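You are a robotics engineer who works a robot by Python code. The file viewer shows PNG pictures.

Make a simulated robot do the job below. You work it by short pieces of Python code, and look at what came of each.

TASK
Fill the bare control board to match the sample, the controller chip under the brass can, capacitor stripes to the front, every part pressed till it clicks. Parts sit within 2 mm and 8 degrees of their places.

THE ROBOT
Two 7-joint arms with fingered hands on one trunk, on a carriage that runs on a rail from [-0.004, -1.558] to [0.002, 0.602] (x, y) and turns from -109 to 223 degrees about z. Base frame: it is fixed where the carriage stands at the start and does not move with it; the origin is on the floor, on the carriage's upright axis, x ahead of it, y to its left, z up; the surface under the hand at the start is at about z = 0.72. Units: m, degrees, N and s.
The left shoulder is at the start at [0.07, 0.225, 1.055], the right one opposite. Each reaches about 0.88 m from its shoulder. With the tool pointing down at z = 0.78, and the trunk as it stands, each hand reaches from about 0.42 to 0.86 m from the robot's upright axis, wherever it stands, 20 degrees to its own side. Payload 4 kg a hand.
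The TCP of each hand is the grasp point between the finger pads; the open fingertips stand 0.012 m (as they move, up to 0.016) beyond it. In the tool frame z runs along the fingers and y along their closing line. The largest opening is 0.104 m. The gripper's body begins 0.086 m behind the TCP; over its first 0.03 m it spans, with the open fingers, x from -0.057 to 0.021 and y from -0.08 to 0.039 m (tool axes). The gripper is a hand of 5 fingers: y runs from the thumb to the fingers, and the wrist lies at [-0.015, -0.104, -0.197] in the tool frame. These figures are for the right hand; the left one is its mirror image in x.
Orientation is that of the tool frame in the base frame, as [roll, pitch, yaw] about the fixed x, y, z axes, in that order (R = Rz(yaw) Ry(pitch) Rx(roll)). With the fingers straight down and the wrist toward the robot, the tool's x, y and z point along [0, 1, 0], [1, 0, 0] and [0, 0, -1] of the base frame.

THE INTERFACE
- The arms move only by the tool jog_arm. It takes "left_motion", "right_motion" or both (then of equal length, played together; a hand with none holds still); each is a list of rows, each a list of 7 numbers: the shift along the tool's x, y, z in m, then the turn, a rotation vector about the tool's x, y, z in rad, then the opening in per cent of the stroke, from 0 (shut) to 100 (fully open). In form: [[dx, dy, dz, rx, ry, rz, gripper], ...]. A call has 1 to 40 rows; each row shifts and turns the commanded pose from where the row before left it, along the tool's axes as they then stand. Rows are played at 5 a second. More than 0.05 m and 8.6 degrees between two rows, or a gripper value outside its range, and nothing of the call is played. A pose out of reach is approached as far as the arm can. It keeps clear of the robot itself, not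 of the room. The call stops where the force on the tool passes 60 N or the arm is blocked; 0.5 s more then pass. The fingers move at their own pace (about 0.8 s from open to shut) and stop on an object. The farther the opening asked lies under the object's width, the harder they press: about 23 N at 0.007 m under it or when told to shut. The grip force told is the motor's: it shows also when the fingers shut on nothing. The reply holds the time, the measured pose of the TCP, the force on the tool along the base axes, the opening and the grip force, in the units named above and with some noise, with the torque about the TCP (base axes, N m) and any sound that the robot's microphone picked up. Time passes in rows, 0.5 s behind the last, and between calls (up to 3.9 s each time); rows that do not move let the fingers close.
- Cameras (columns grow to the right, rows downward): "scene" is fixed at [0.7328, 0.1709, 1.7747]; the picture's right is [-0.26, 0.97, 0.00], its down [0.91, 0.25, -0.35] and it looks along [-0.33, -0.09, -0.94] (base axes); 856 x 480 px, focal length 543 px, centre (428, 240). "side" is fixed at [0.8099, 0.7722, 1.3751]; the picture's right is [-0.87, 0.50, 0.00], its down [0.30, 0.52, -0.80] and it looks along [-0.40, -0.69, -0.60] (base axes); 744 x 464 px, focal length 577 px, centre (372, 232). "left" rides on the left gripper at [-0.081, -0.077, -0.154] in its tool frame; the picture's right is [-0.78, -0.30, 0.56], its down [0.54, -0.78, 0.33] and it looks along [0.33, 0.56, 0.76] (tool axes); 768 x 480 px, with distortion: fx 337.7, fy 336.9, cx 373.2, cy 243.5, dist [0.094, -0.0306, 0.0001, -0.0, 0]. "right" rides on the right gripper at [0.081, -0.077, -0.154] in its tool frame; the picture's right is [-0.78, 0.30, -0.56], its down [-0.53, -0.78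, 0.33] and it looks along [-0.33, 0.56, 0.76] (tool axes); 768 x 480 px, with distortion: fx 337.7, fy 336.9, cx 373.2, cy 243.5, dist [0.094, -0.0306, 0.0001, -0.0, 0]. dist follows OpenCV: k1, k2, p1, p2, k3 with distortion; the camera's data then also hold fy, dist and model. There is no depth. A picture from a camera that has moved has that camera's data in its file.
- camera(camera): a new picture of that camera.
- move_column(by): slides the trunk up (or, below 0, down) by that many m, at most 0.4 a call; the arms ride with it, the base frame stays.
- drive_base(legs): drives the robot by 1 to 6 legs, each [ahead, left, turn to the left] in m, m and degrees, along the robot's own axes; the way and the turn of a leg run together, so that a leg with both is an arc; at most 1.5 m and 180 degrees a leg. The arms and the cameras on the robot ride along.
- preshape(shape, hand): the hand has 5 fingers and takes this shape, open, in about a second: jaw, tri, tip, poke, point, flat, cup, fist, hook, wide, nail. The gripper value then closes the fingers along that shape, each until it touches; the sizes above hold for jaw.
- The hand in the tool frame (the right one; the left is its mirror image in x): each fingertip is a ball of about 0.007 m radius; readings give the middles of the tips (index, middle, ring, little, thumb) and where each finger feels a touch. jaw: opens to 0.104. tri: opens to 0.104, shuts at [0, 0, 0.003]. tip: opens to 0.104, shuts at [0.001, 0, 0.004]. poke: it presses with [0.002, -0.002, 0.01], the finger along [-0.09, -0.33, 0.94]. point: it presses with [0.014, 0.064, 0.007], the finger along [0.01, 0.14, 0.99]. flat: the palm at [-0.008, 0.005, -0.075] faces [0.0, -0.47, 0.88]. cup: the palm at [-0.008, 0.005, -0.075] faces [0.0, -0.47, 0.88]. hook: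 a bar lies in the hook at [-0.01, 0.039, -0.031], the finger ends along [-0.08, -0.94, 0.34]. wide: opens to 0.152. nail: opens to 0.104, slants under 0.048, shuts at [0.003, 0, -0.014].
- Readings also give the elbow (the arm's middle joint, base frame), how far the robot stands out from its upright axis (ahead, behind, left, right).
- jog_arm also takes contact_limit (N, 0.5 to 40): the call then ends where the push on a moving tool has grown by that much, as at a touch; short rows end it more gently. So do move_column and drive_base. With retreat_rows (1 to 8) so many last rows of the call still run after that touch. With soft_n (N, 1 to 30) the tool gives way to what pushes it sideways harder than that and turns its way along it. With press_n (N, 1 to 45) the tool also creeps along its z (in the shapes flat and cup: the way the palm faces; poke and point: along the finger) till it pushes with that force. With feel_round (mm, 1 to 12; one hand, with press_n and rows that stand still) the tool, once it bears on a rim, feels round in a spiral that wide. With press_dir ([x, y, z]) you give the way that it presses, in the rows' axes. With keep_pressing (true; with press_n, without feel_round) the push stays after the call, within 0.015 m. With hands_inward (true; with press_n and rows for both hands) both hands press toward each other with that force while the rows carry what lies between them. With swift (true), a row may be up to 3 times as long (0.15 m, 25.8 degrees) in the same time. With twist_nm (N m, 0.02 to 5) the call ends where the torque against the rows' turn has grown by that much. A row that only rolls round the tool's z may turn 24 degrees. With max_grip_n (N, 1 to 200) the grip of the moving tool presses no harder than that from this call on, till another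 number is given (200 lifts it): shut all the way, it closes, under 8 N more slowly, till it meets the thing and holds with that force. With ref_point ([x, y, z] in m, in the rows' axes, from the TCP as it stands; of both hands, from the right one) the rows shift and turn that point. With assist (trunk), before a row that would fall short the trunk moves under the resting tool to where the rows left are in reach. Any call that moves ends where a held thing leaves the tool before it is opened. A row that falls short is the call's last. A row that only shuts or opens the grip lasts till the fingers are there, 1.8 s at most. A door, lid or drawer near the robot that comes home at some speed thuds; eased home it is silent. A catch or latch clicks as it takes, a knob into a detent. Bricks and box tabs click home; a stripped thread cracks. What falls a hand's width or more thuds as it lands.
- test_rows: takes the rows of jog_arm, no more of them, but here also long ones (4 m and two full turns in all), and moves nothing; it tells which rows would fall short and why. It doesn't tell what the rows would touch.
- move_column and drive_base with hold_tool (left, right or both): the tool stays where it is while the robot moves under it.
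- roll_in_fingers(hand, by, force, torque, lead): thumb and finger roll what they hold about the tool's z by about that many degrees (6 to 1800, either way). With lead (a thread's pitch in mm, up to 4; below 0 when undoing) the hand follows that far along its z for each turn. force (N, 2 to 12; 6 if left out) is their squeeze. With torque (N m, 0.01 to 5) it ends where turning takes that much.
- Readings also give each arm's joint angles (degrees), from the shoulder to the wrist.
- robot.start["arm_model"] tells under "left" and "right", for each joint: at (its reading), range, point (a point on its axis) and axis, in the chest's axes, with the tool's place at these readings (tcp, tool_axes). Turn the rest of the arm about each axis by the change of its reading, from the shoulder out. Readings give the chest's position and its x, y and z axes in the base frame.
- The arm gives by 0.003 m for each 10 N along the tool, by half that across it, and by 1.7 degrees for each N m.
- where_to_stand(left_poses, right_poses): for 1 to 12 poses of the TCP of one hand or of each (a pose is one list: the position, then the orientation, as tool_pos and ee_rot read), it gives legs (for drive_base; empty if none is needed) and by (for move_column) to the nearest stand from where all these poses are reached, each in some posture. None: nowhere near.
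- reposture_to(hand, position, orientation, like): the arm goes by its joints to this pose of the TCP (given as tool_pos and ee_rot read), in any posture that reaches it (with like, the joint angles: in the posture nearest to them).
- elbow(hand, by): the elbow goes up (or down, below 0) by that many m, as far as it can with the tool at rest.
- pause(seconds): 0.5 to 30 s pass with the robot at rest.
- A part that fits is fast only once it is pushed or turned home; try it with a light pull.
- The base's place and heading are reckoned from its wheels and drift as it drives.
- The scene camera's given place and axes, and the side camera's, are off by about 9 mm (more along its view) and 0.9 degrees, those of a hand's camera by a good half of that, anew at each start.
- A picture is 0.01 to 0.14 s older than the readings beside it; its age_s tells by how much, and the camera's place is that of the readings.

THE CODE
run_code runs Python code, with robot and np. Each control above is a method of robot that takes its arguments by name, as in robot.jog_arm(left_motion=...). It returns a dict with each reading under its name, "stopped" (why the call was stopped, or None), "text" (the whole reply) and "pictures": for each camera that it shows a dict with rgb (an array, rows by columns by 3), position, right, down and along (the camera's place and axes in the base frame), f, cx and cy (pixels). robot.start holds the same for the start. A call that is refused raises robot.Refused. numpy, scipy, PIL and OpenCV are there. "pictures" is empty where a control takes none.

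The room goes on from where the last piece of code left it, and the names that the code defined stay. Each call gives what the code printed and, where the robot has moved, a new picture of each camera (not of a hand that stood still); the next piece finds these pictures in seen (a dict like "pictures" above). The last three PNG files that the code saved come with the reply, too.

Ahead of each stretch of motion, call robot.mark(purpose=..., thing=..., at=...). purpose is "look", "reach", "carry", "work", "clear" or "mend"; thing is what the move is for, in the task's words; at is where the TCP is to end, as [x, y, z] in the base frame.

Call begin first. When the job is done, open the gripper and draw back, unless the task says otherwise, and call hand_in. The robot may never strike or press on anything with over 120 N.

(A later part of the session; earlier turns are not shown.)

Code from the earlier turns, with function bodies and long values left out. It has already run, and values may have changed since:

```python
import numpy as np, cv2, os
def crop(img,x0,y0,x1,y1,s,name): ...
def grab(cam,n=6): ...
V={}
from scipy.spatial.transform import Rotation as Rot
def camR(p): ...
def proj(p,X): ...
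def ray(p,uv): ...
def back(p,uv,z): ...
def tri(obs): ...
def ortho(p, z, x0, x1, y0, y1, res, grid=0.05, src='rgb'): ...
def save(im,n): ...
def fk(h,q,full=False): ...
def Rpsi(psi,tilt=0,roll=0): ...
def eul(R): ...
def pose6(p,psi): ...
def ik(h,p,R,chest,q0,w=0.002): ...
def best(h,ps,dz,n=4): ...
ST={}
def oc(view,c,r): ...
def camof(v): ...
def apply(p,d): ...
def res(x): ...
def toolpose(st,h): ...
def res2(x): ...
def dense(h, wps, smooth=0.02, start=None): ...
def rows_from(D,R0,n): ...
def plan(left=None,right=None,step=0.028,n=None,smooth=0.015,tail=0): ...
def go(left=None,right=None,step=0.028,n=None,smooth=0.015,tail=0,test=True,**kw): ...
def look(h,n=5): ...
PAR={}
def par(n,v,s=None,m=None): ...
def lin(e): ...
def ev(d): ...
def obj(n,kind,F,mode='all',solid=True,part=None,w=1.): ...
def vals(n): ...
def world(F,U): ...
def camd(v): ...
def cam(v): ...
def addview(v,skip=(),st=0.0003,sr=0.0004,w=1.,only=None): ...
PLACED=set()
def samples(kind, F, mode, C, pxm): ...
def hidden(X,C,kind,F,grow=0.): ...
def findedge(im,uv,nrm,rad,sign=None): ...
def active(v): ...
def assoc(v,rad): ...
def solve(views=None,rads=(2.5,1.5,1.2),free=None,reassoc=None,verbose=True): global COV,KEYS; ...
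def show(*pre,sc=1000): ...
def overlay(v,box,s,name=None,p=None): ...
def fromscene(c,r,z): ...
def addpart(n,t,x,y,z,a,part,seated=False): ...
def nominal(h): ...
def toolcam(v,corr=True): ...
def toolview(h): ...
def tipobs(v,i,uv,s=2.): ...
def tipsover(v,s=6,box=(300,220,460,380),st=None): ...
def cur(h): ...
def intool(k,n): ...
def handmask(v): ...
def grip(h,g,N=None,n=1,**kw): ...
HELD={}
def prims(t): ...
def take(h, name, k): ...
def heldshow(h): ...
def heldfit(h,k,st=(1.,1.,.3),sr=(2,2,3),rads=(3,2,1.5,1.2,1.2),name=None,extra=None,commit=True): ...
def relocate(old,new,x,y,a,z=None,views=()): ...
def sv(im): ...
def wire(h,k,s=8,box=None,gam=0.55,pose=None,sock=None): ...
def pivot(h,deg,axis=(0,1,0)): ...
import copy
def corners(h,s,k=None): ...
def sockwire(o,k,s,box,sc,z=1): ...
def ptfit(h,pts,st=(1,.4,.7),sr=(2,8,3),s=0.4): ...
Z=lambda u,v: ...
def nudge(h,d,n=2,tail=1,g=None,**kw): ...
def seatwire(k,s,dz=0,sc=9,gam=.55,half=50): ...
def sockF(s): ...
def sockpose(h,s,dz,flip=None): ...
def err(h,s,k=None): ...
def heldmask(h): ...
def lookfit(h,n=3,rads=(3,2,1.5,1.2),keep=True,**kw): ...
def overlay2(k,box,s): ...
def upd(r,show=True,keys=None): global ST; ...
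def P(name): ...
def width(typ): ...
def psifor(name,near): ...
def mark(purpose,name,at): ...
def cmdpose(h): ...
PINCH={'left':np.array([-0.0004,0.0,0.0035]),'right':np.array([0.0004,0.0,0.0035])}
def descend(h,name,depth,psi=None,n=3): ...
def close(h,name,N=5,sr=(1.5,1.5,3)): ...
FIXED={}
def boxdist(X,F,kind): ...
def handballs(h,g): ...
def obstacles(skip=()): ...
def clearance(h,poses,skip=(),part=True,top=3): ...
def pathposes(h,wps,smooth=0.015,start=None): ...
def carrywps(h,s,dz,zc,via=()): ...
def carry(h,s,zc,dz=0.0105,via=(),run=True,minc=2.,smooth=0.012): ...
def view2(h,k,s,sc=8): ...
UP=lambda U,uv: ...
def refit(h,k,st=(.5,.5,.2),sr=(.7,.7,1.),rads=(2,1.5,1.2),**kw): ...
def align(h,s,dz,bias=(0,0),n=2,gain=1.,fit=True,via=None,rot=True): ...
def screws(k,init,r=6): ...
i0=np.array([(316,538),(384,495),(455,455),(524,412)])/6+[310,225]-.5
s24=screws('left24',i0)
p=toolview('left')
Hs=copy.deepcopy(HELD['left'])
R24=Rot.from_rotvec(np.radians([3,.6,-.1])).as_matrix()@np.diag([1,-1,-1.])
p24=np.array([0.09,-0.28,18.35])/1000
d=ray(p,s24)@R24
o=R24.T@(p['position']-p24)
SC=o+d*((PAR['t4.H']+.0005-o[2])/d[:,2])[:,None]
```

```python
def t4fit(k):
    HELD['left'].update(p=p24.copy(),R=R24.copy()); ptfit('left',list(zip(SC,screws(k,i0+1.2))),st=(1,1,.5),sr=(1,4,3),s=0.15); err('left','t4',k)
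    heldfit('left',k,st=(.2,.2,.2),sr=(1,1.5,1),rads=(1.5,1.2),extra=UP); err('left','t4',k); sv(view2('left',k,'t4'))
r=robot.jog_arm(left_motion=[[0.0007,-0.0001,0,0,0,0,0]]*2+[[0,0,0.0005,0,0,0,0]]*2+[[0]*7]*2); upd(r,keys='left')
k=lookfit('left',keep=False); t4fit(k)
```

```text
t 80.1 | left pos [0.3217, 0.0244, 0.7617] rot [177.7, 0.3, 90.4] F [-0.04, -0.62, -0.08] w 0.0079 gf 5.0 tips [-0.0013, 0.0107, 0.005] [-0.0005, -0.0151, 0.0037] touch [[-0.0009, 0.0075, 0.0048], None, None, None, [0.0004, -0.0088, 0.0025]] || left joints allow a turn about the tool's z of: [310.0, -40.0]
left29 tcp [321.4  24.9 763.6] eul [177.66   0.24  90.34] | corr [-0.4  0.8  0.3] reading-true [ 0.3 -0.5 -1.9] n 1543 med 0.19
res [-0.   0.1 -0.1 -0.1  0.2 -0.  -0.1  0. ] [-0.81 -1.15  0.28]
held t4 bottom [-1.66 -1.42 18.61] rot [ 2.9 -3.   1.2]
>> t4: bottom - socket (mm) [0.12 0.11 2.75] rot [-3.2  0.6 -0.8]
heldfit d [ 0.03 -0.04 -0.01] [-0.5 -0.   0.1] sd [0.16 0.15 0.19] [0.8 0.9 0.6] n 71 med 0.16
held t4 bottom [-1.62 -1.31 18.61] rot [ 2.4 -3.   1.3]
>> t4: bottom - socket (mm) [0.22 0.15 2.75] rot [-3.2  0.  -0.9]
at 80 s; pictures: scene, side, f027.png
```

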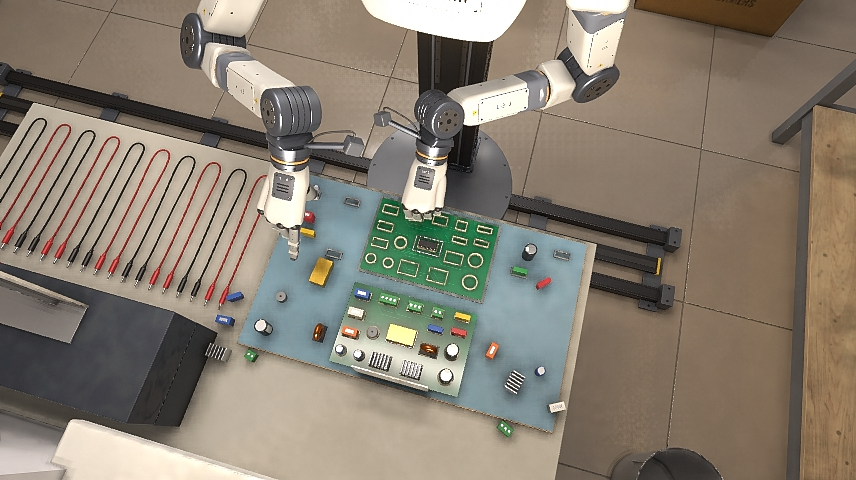

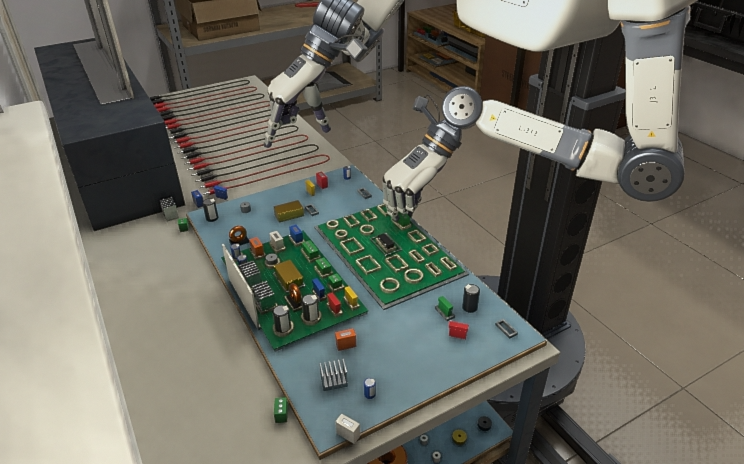

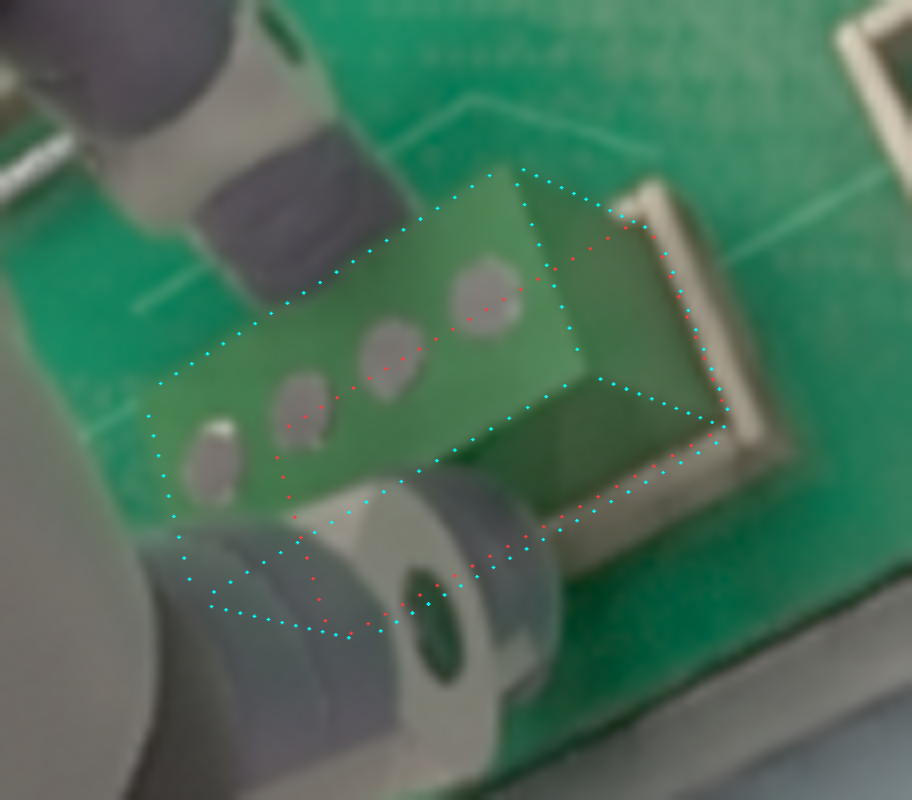

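```python
mark('work','t4',cur('left')[0]-[0,0,0.003])
r=robot.jog_arm(left_motion=[[0,0,0.0005,0,0,0,0]]*2+[[0,0,0.0013,0,0,0,0]]*7,contact_limit=14,max_grip_n=13); upd(r,keys='left')
k=lookfit('left',keep=False); sv(np.hstack([seatwire(k,'t4',0.0,sc=8,half=55),seatwire(k,'t4',0.0015,sc=8,half=55)]))
```

```text
t 82.2 | left pos [0.322, 0.0248, 0.7599] rot [177.6, 0.3, 90.4] F [-1.6, -0.7, 14.2] w 0.008 gf 13.3 tips [-0.0009, 0.0105, 0.0038] [-0.0011, -0.0135, 0.0032] touch [[-0.0016, 0.0067, 0.004], None, None, None, [-0.0015, -0.009, 0.0029]] || left joints allow a turn about the tool's z of: [310.0, -40.0] || heard: snap
left30 tcp [321.1  24.  759.3] eul [177.46   0.41  90.37] | corr [1.2 0.2 0.2] reading-true [0.9 0.8 0.6] n 1522 med 0.17
at 82 s; pictures: scene, left, side, f028.png
```

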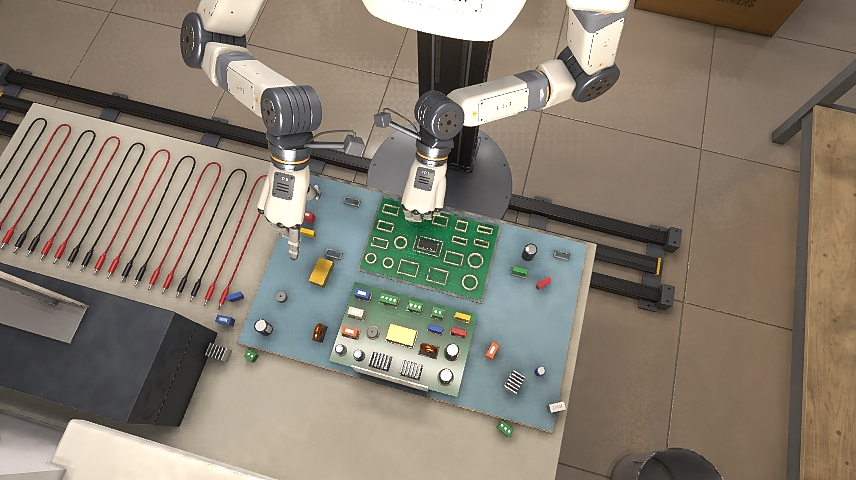

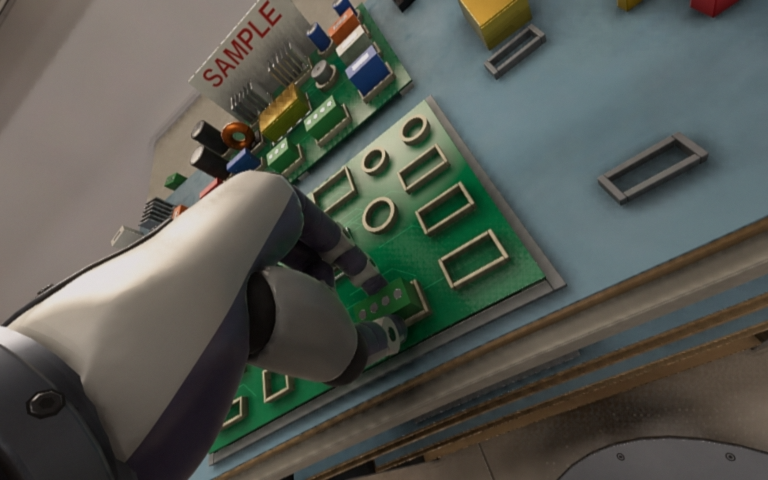

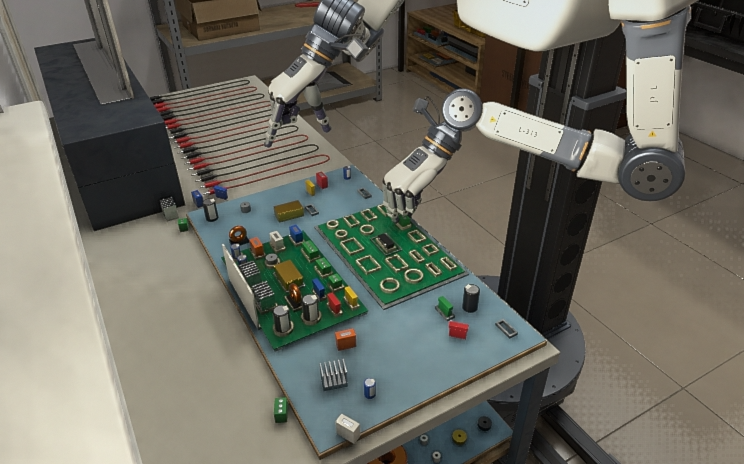

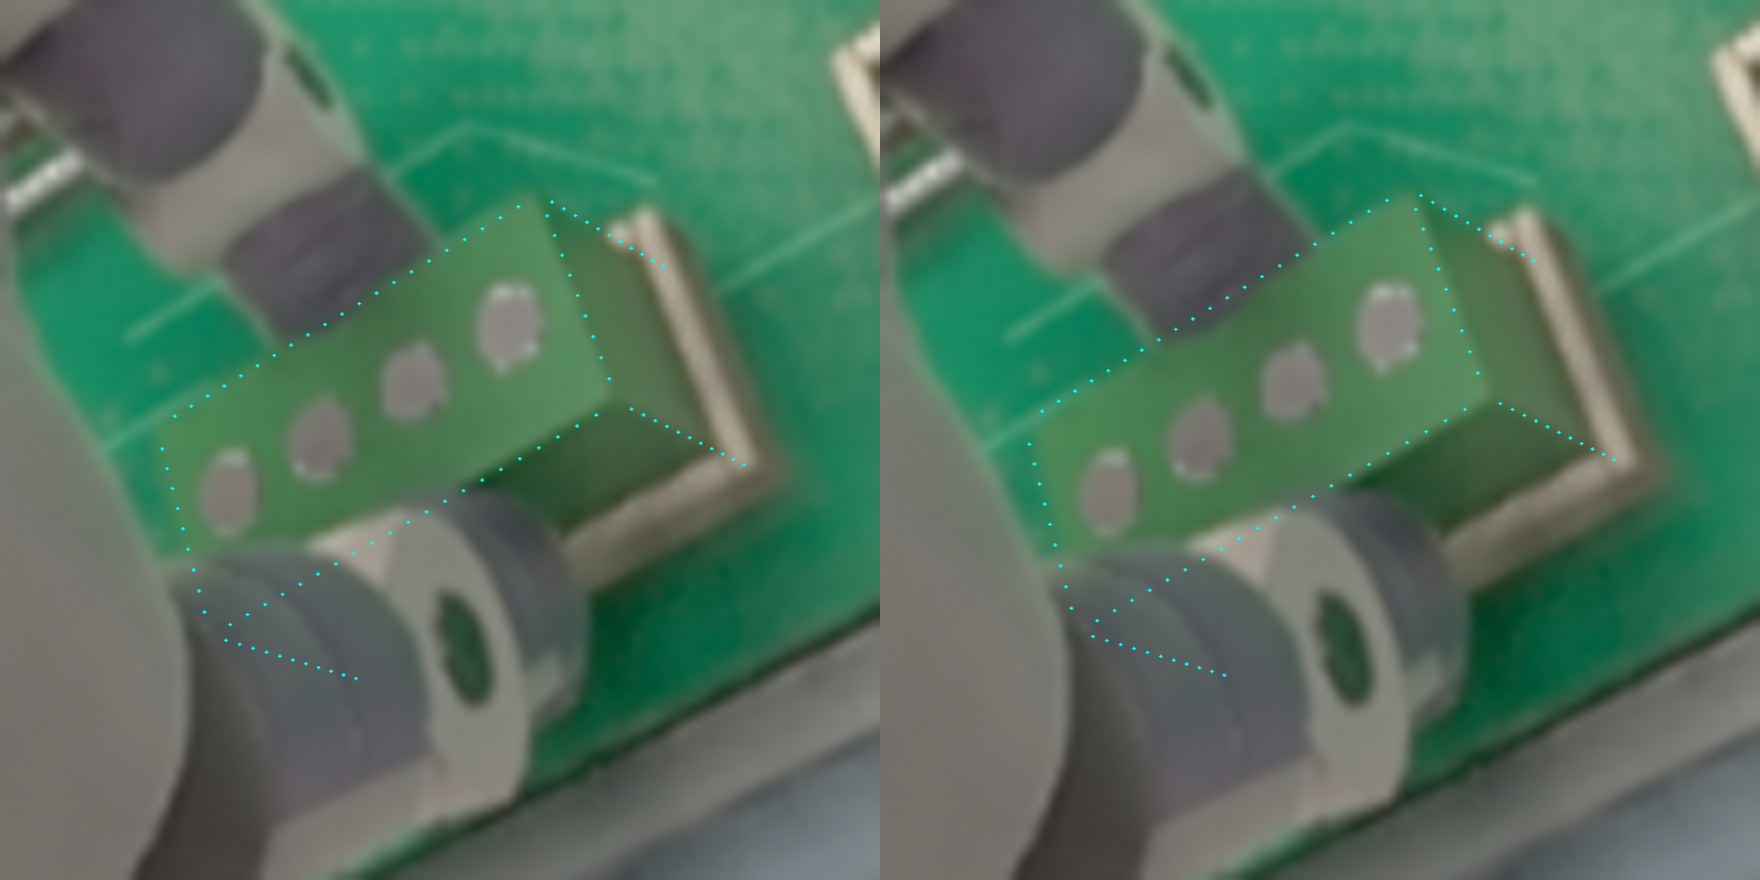

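```python
c,_=cmdpose('left'); t=np.array(ST['left_tool_pos']); print(np.round((c-t)*1000,1))
up=(t-c)[2]+0.0015
r=robot.jog_arm(left_motion=[[0,0,-up/3,0,0,0,0]]*3+[[0]*7]*2); upd(r,keys='left')
k=lookfit('left',keep=False); sv(seatwire(k,'t4',0.0,sc=6,half=55))
```

```text
[ 0.1 -0.2 -7. ]
t 83.3 | left pos [0.3228, 0.0239, 0.761] rot [178.0, 0.1, 90.9] F [-0.22, -0.24, -1.42] w 0.0076 gf 12.9 tips [-0.0009, 0.0105, 0.0038] [0.0, -0.0145, 0.003] touch [[-0.0017, 0.0068, 0.0038], None, None, None, [-0.0004, -0.0081, 0.0028]] || left joints allow a turn about the tool's z of: [310.0, -40.0]
left31 tcp [320.6  23.9 761.8] eul [1.7775e+02 1.5000e-01 9.0870e+01] | corr [-0.2 -0.3 -0.6] reading-true [ 2.2 -0.  -0.8] n 1555 med 0.27
at 83 s; pictures: scene, side, f029.png
```

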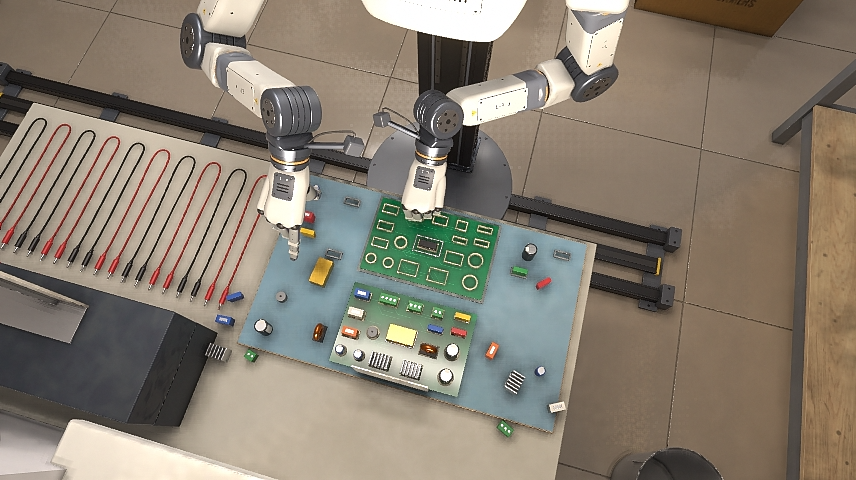

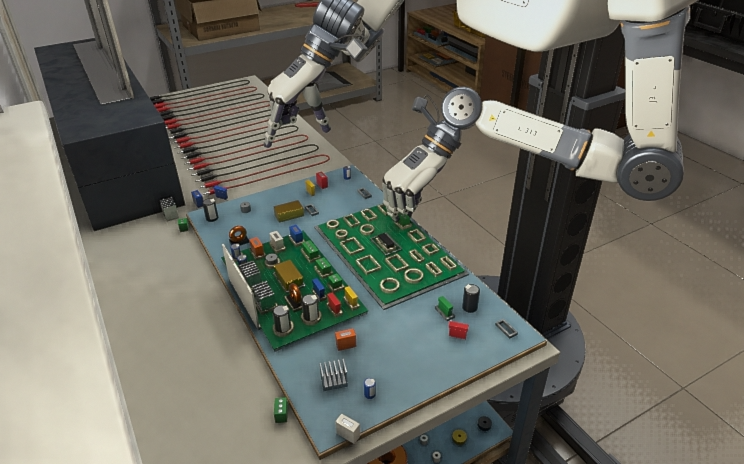

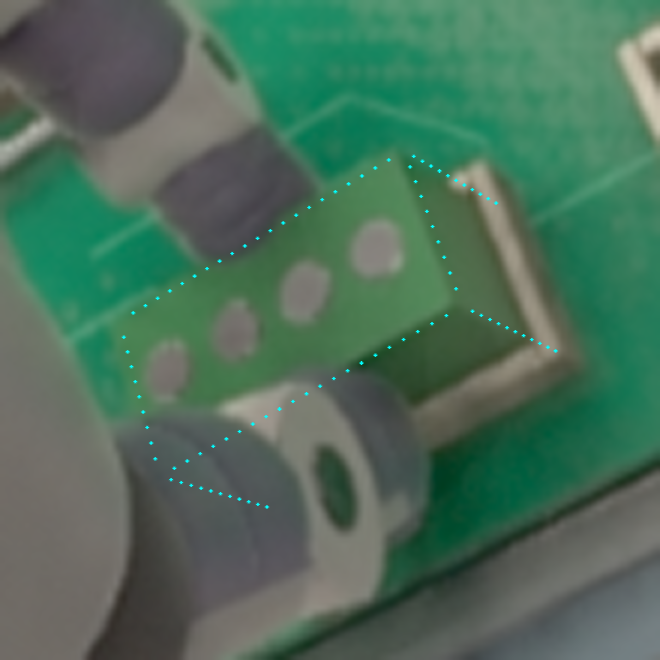

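```python
r=robot.jog_arm(left_motion=[[0,0,-0.0015,0,0,0,0]]+[[0]*7]*3); upd(r,keys='left')
k=lookfit('left',keep=False); sv(np.hstack([seatwire('left30','t4',0.0,sc=8,half=55),seatwire(k,'t4',0.0,sc=8,half=55)]))
def seatz(k,s,pts=None):
    pass
for kk in ['left29','left30','left31',k]:
    HELD['left'].update(p=p24.copy(),R=R24.copy()); ptfit('left',list(zip(SC,screws(kk,i0+1.2))),st=(2,2,3),sr=(1,4,3),s=0.15)
    pc=cam(kk); F=sockF('t4'); uv=screws(kk,i0+1.2)
    print(kk,np.round((back(pc,uv,F[2]+PAR['t4.H']+.0005)-F[:3]).mean(0)*1000,2))
```

```text
t 84.2 | left pos [0.3223, 0.0255, 0.7617] rot [177.8, 0.3, 90.7] F [-0.02, -0.11, -1.51] w 0.008 gf 13.5 tips [-0.0009, 0.0105, 0.0038] [0.0, -0.0145, 0.003] touch [[-0.0015, 0.0066, 0.0036], None, None, None, [0.0004, -0.0087, 0.0035]] || left joints allow a turn about the tool's z of: [310.0, -40.0]
left32 tcp [320.4  23.8 762.6] eul [1.7765e+02 1.0000e-01 9.0930e+01] | corr [-1.   0.2  0.6] reading-true [ 1.9  1.7 -0.9] n 1538 med 0.32
res [-0.   0.1 -0.1 -0.1  0.2 -0.  -0.1  0. ] [-0.17 -0.59  1.46]
held t4 bottom [-0.83 -0.88 19.79] rot [ 3.  -2.3  0.8]
left29 [ 1.57  2.66 20.06]
res [ 0.1  0.1 -0.1 -0.2  0.1  0.1 -0.  -0. ] [-0.05  0.02  0.14]
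held t4 bottom [ 0.02 -0.27 18.49] rot [ 3.   0.5 -0.2]
left30 [ 0.22  0.19 20.06]
res [ 0.1 -0.  -0.2  0.   0.1  0.  -0.  -0. ] [-0.12 -0.12  1.24]
held t4 bottom [-0.2  -0.4  19.59] rot [ 3.  -0.1  0.7]
left31 [ 0.42  0.76 20.06]
res [ 0.1  0.  -0.1 -0.1  0.1  0.1 -0.  -0. ] [-0.04 -0.13  1.2 ]
held t4 bottom [-0.23 -0.41 19.55] rot [ 3.  -0.5  1.2]
left32 [ 0.63  1.18 20.06]
at 84 s; pictures: scene, side, f030.png
```

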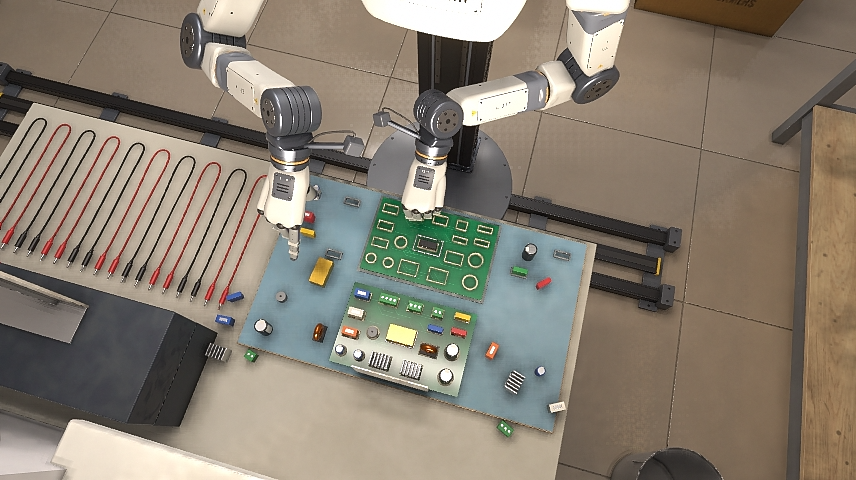

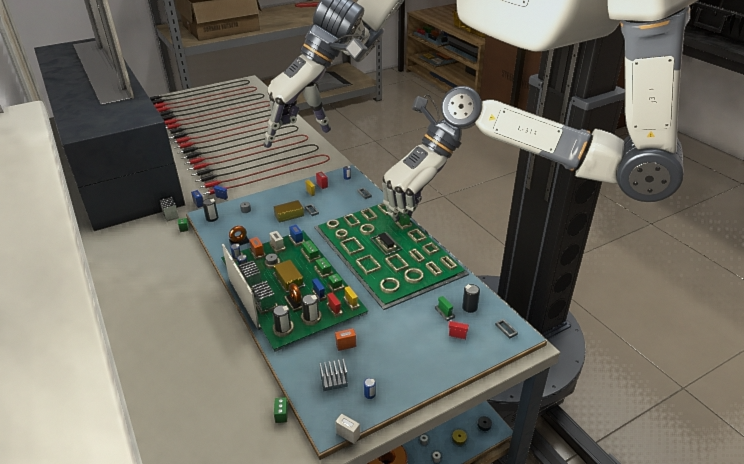

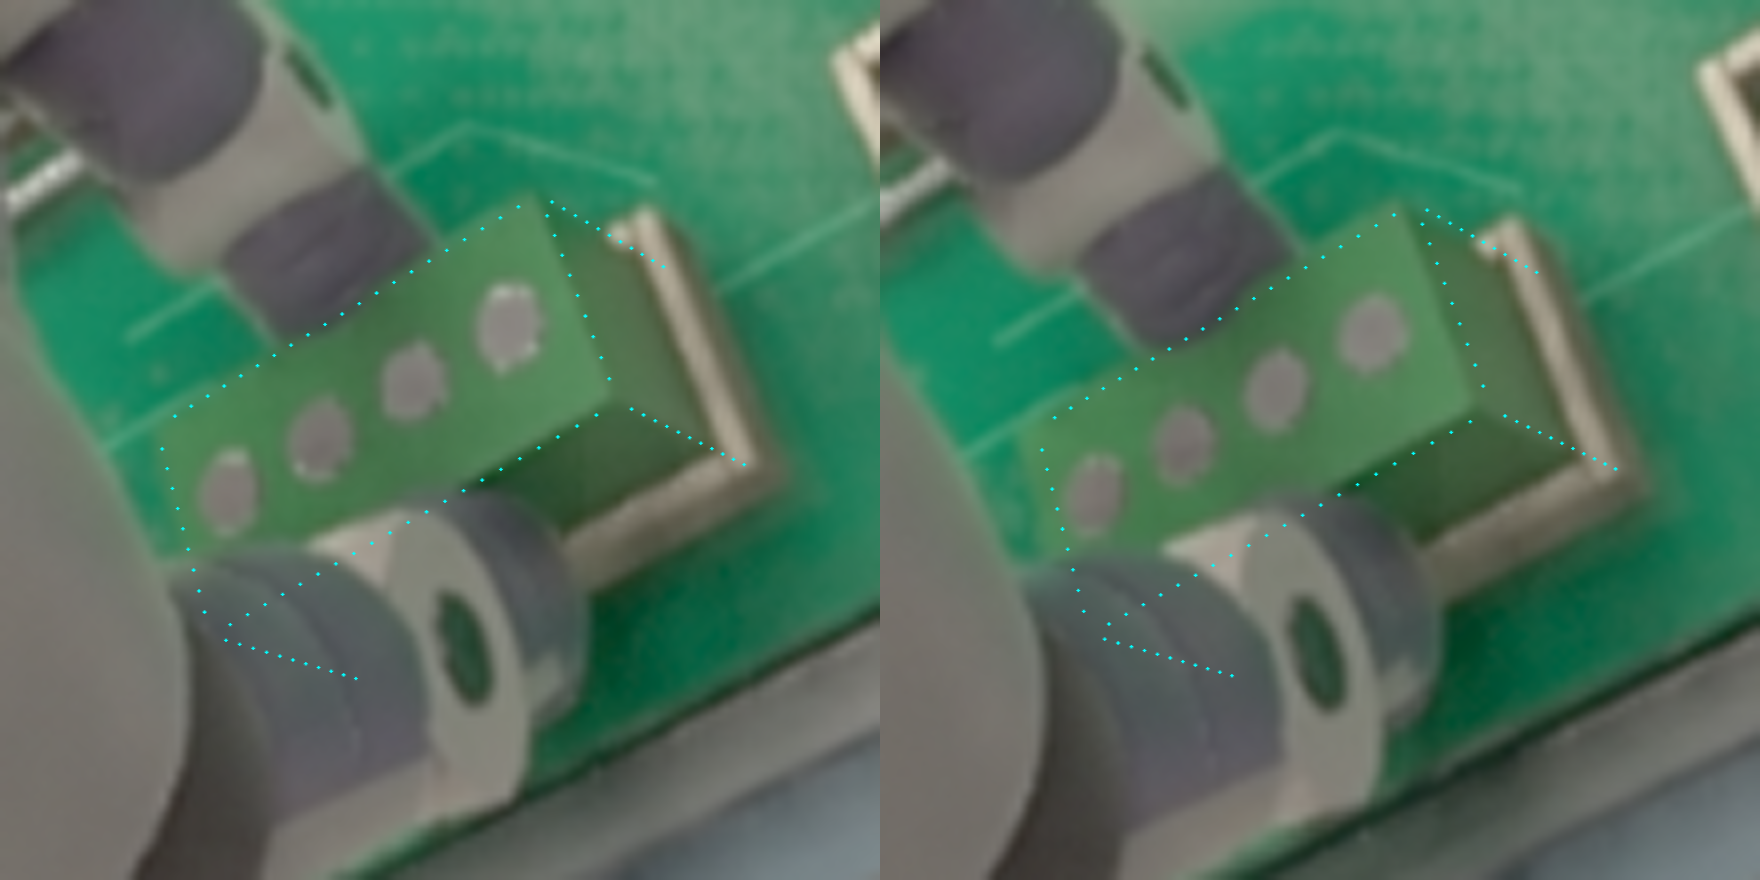

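```python
r=robot.jog_arm(left_motion=[[0,0,0.001,0,0,0,0]]*4+[[0]*7]*1); upd(r,keys='left')
k=lookfit('left',keep=False); sv(overlay2(k,(200,80,580,480),3))
```

```text
t 85.3 | left pos [0.3215, 0.024, 0.7603] rot [177.8, 0.3, 90.7] F [0.7, 0.5, 2.3] w 0.008 gf 12.5 tips [-0.0009, 0.0105, 0.0038] [0.0, -0.0145, 0.003] touch [[-0.0014, 0.0066, 0.0037], None, None, None, [0.0, -0.0088, 0.004]] || left joints allow a turn about the tool's z of: [310.0, -40.0]
left33 tcp [321.2  23.9 760.3] eul [1.7775e+02 1.2000e-01 9.0860e+01] | corr [ 0.1 -0.2 -0.1] reading-true [ 0.3  0.1 -0. ] n 1511 med 0.18
at 85 s; pictures: scene, side, f031.png
```

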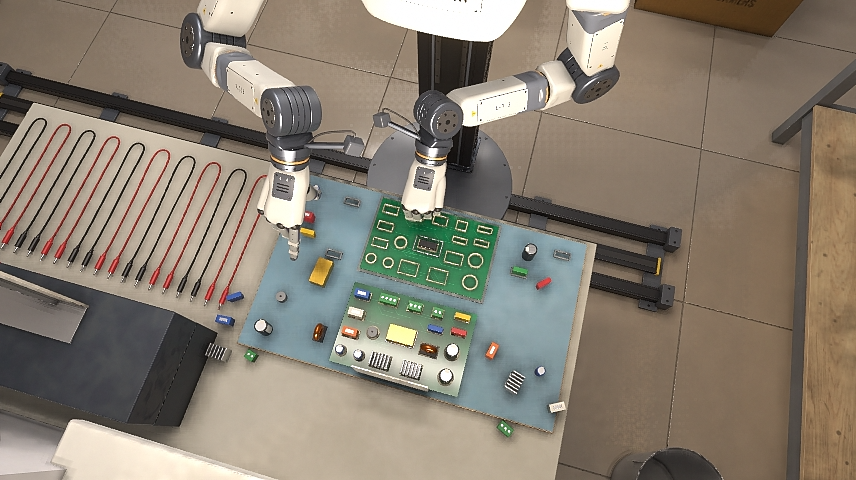

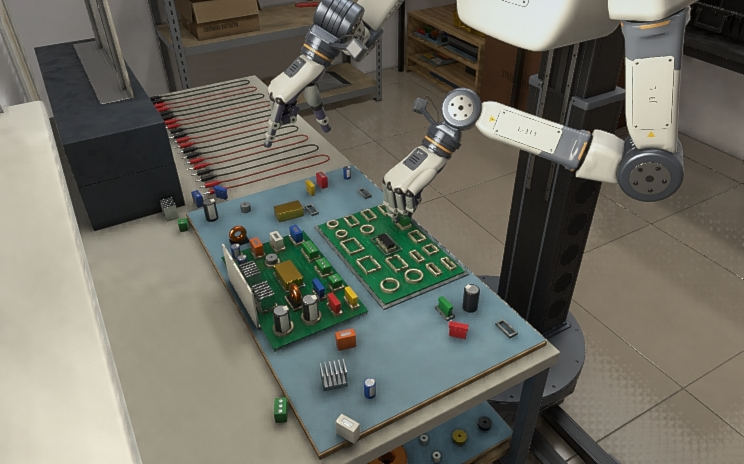

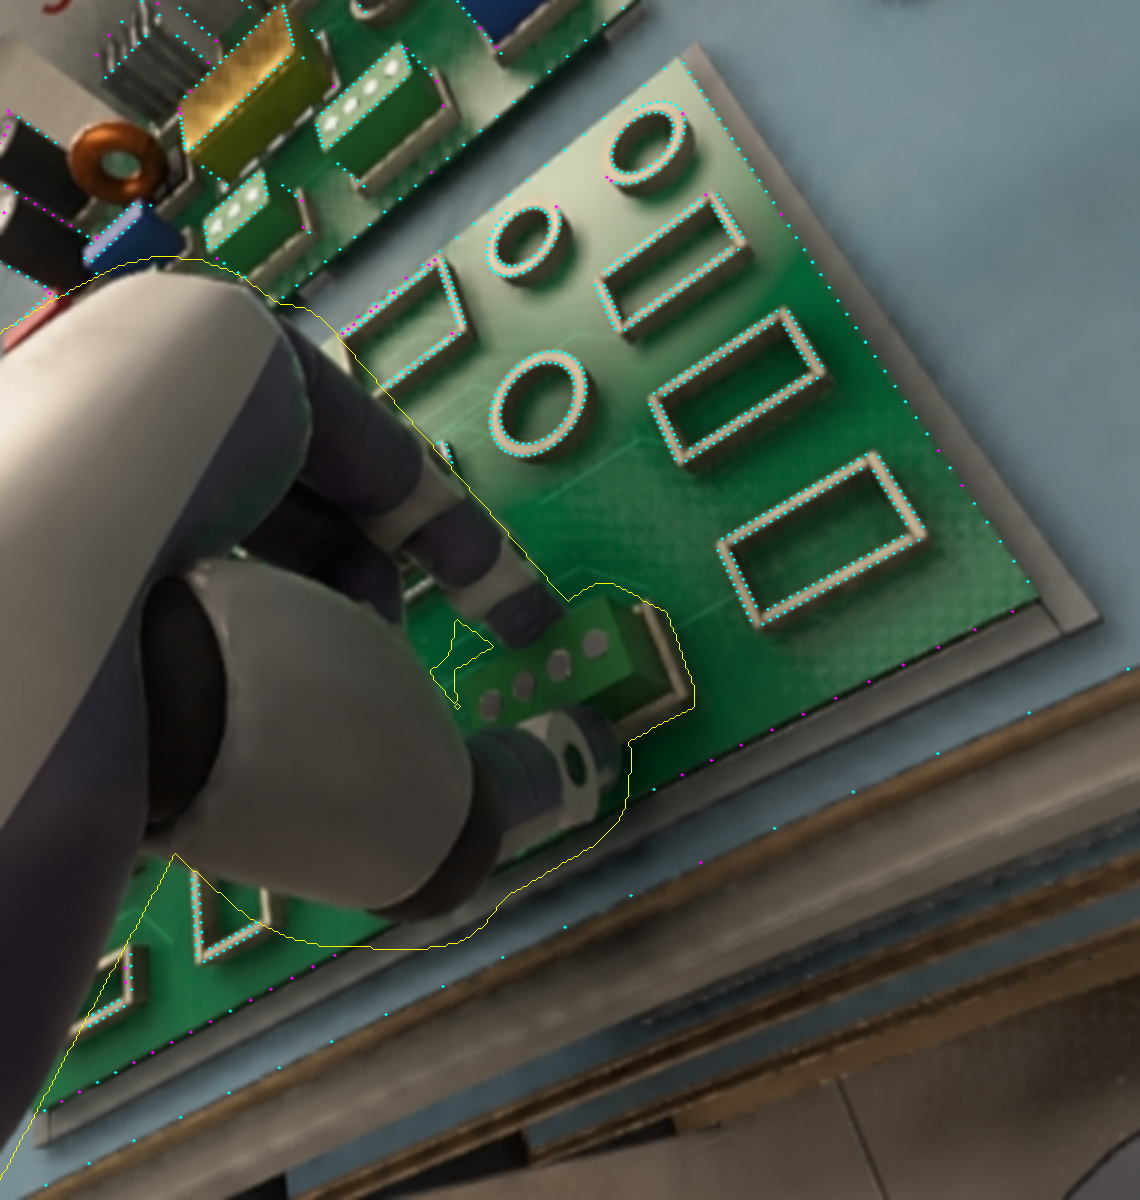

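```python
def done(h,s):
    HELD.pop(h,None); PLACED.add(s)
done('left','t4')
show('p_','mat.','z.')
FIXED['mat']=(vals('mat')+np.array([0,0,-0.002,0,0,0,0.002]),'box')
for name,h in [('t3','left'),('t2','right')]:
    xy,zb,zt,a,typ=P(name)
    for psi,w in [(a-90,width(typ)),(a,PAR[typ+'.L']),(a-180,PAR[typ+'.L'])]:
        R=Rpsi(psi); p=np.r_[xy,zt-0.006]-R@PINCH[h]; print(name,round(psi))
        for g in (w-0.005,w+0.008): clearance(h,[(p,R,g)],skip=['P_'+name])
        q,e,m=ik(h,p,R,np.array(ST['chest position']),np.array([40,30,-50,60,30,-60,50.]),w=0.0005); print('  ik',np.round(q),round(e,3))
for psi in (90,-90):
    q,e,m=ik('left',sockF('t3')[:3]+[0,0,0.018],Rpsi(psi),np.array(ST['chest position']),np.array([10,30,-50,110,0,-60,psi*.8+40.]),w=0.0005); print(psi,'ik',np.round(q),round(e,3))
```

```text
p_white.x=620.8; p_white.y=373.3; p_white.a=-63.5; p_hsL.x=598.7; p_hsL.y=289.3; p_hsL.a=-15.4; p_scL.x=565.8; p_scL.y=331.9; p_orange.x=552.8; p_orange.y=237.3; p_orange.a=-13.7; p_chip.x=505.8; p_chip.y=332.8; p_chip.a=89.5; p_t4.x=428.8; p_t4.y=362.7; p_t4.a=58.9; p_red.x=397.6; p_red.y=305.7; p_red.a=-46.7; p_lcapL.x=343.4; p_lcapL.y=265.9; p_greenf.x=385.8; p_greenf.y=255.4; p_greenf.a=90.1; p_t3.x=680.6; p_t3.y=293.2; p_t3.a=64.5; p_tor.x=605.2; p_tor.y=-88.2; p_tor.a=0.0; p_lcapR.x=624.9; p_lcapR.y=-190.9; p_buz.x=557.6; p_buz.y=-182.8; p_can.x=489.8; p_can.y=-122.7; p_can.a=-4.8; p_yellow.x=419.1; p_yellow.y=-175.9; p_yellow.a=91.0; p_redr.x=385.1; p_redr.y=-191.2; p_redr.a=90.2; p_scR.x=325.8; p_scR.y=-190.6; p_bluef.x=580.8; p_bluef.y=-273.1; p_bluef.a=-54.5; p_bluer.x=629.8; p_bluer.y=-273.9; p_bluer.a=93.8; p_hsR.x=690.4; p_hsR.y=-261.4; p_hsR.a=88.5; p_t2.x=679.4; p_t2.y=-200.9; p_t2.a=73.3; p_chip2.x=493.6; p_chip2.y=315.0; p_chip2.a=87.0; mat.x=474.8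; mat.y=71.4; mat.a=89.9; mat.L=613.5; mat.W=374.2; z.mat=734.5; z.table=722.2; z.board=742.2; z.sample=742.3
t3 -25
clearance left [(-1.3, 'mat', (0, 6)), (27.1, 'P_hsL', (0, 10)), (46.7, 'P_white', (0, 10))]
clearance left [(-6.1, 'mat', (0, 6)), (27.1, 'P_hsL', (0, 10)), (46.7, 'P_white', (0, 10))]
  ik [ 48.  33. -59.  50.  74. -37. -22.] 0.0
t3 65
clearance left [(2.3, 'mat', (0, 6)), (27.8, 'P_hsL', (0, 17)), (40.3, 'P_white', (0, 16))]
clearance left [(-0.5, 'mat', (0, 6)), (27.8, 'P_hsL', (0, 17)), (40.3, 'P_white', (0, 16))]
  ik [ 47.  13. -45.  44.   2. -76.  91.] 0.0
t3 -115
clearance left [(3.4, 'mat', (0, 1)), (37.8, 'P_hsL', (0, 4)), (65.2, 'P_white', (0, 8))]
clearance left [(1.8, 'mat', (0, 1)), (37.2, 'P_hsL', (0, 4)), (64.1, 'P_white', (0, 8))]
  ik [  66.   15.  -91.    7.  124.  -77. -133.] 0.589
t2 -17
clearance right [(-2.8, 'mat', (0, 6)), (-0.1, 'P_lcapR', (0, 10)), (16.7, 'P_hsR', (0, 14))]
clearance right [(-6.2, 'mat', (0, 6)), (-0.1, 'P_lcapR', (0, 10)), (16.7, 'P_hsR', (0, 14))]
  ik [ 49.  24. -68.  62.  21. -55.  67.] 0.0
t2 73
clearance right [(6.3, 'mat', (0, 6)), (12.2, 'P_hsR', (0, 8)), (35.1, 'P_lcapR', (0, 8))]
clearance right [(4.5, 'mat', (0, 6)), (8.0, 'P_hsR', (0, 8)), (36.8, 'P_lcapR', (0, 8))]
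  ik [ 62.  10. -76.   7. 119. -61. -97.] 0.058
t2 -107
clearance right [(1.8, 'P_lcapR', (0, 17)), (6.7, 'P_hsR', (0, 3)), (7.1, 'mat', (0, 0))]
clearance right [(1.8, 'P_lcapR', (0, 17)), (3.1, 'P_hsR', (0, 3)), (5.2, 'mat', (0, 0))]
  ik [ 61. -10.  -7.   7. -31. -82. 126.] 0.291
90 ik [ -13.  -20.  -30.  103.  -60. -111.  102.] 0.0
-90 ik [ 11.  39. -48. 116.  58. -62. -43.] 0.0
at 85 s; pictures: none, as the robot has not moved
```

```python
cs,cd=cam('scene1'),cam('side1')
def line2(p1,a1,b1,p2,a2,b2):
    n1=np.cross(ray(p1,a1),ray(p1,b1)); n2=np.cross(ray(p2,a2),ray(p2,b2)); d=np.cross(n1,n2); d/=np.linalg.norm(d)
    X=np.linalg.solve(np.array([n1,n2,[0,1,0]]),[n1@p1['position'],n2@p2['position'],0]); return np.round(X,3),np.round(d,2)
print('sill',line2(cs,(72,420),(310,479),cd,(47,103),(139,462)))
sv(np.array(crop(V['scene1']['rgb'],0,250,280,480,5,'a.png'))); sv(np.array(crop(V['side1']['rgb'],0,0,260,260,5,'a.png'))); os.remove('a.png')
```

```text
sill (array([0.911, 0.   , 0.166]), array([ 0.09,  0.2 , -0.98]))
at 85 s; pictures: f032.png, f033.png
```

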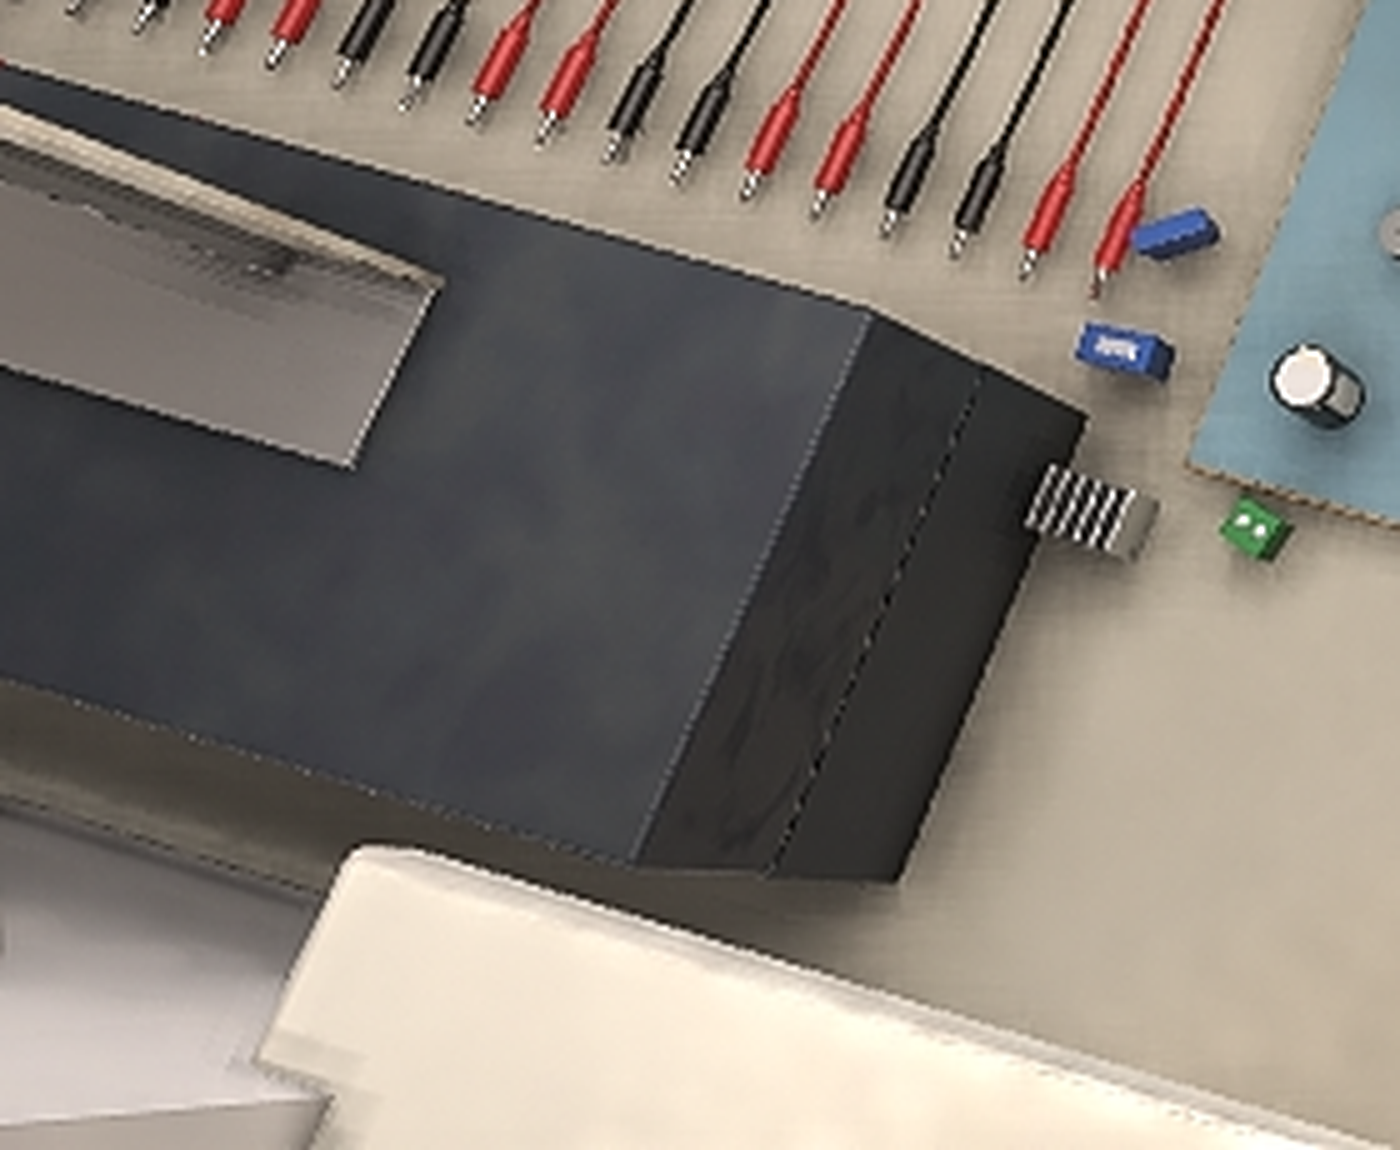

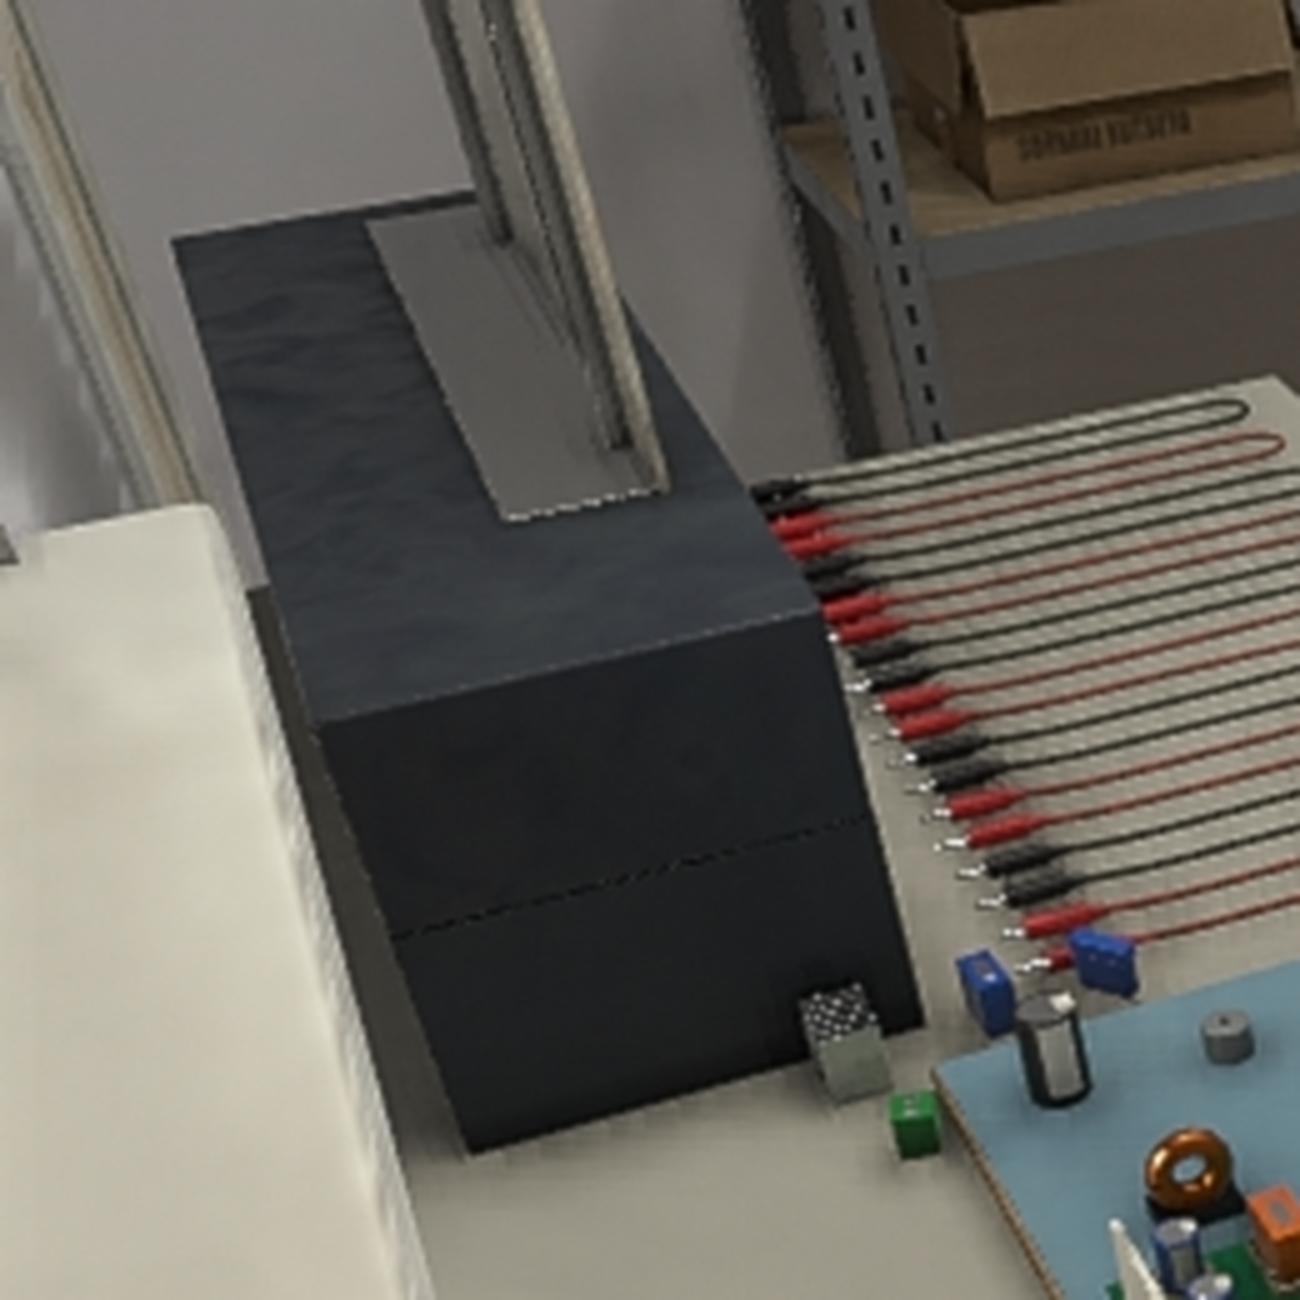

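```python
sc_=lambda u,v:(u/5-.5,250+v/5-.5); sd_=lambda u,v:(u/5-.5,v/5-.5)
for n,a,b in [('front bottom',(1087,416),(924,1026)),('front top',(872,311),(820,607)),('back bottom',(900,884),(469,1154)),('back top',(636,862),(321,724)),('sill corner',(365,848),(208,508)),('signfoot',(443,281),(666,491))]:
    X,e=tri([(cs,sc_(*a)),(cd,sd_(*b))]); print(n,np.round(X,4),e)
print('plug',np.round(back(cs,sc_(1098,292),0.727),4),np.round(back(cs,sc_(1108,260),0.727),4),np.round(back(cs,sc_(1142,185),0.727),4))
```

```text
front bottom [ 0.6558 -0.2852  0.7224] [array([-0.1,  0.2]), array([ 0.2, -0. ])]
front top [ 0.6565 -0.2854  0.9112] [array([-0.,  0.]), array([ 0., -0.])]
back bottom [ 0.8339 -0.2825  0.7249] [array([-0.,  0.]), array([ 0., -0.])]
back top [ 0.8314 -0.2834  0.9104] [array([ 0.2, -0.4]), array([-0.4,  0. ])]
sill corner [ 0.8414 -0.3232  0.9787] [array([-0.1,  0.2]), array([ 0.2, -0. ])]
signfoot [ 0.6844 -0.4237  0.9128] [array([-0.1,  0.1]), array([ 0.1, -0. ])]
plug [ 0.6089 -0.2983  0.727 ] [ 0.5959 -0.2995  0.727 ] [ 0.5637 -0.2984  0.727 ]
at 85 s; pictures: none, as the robot has not moved
```

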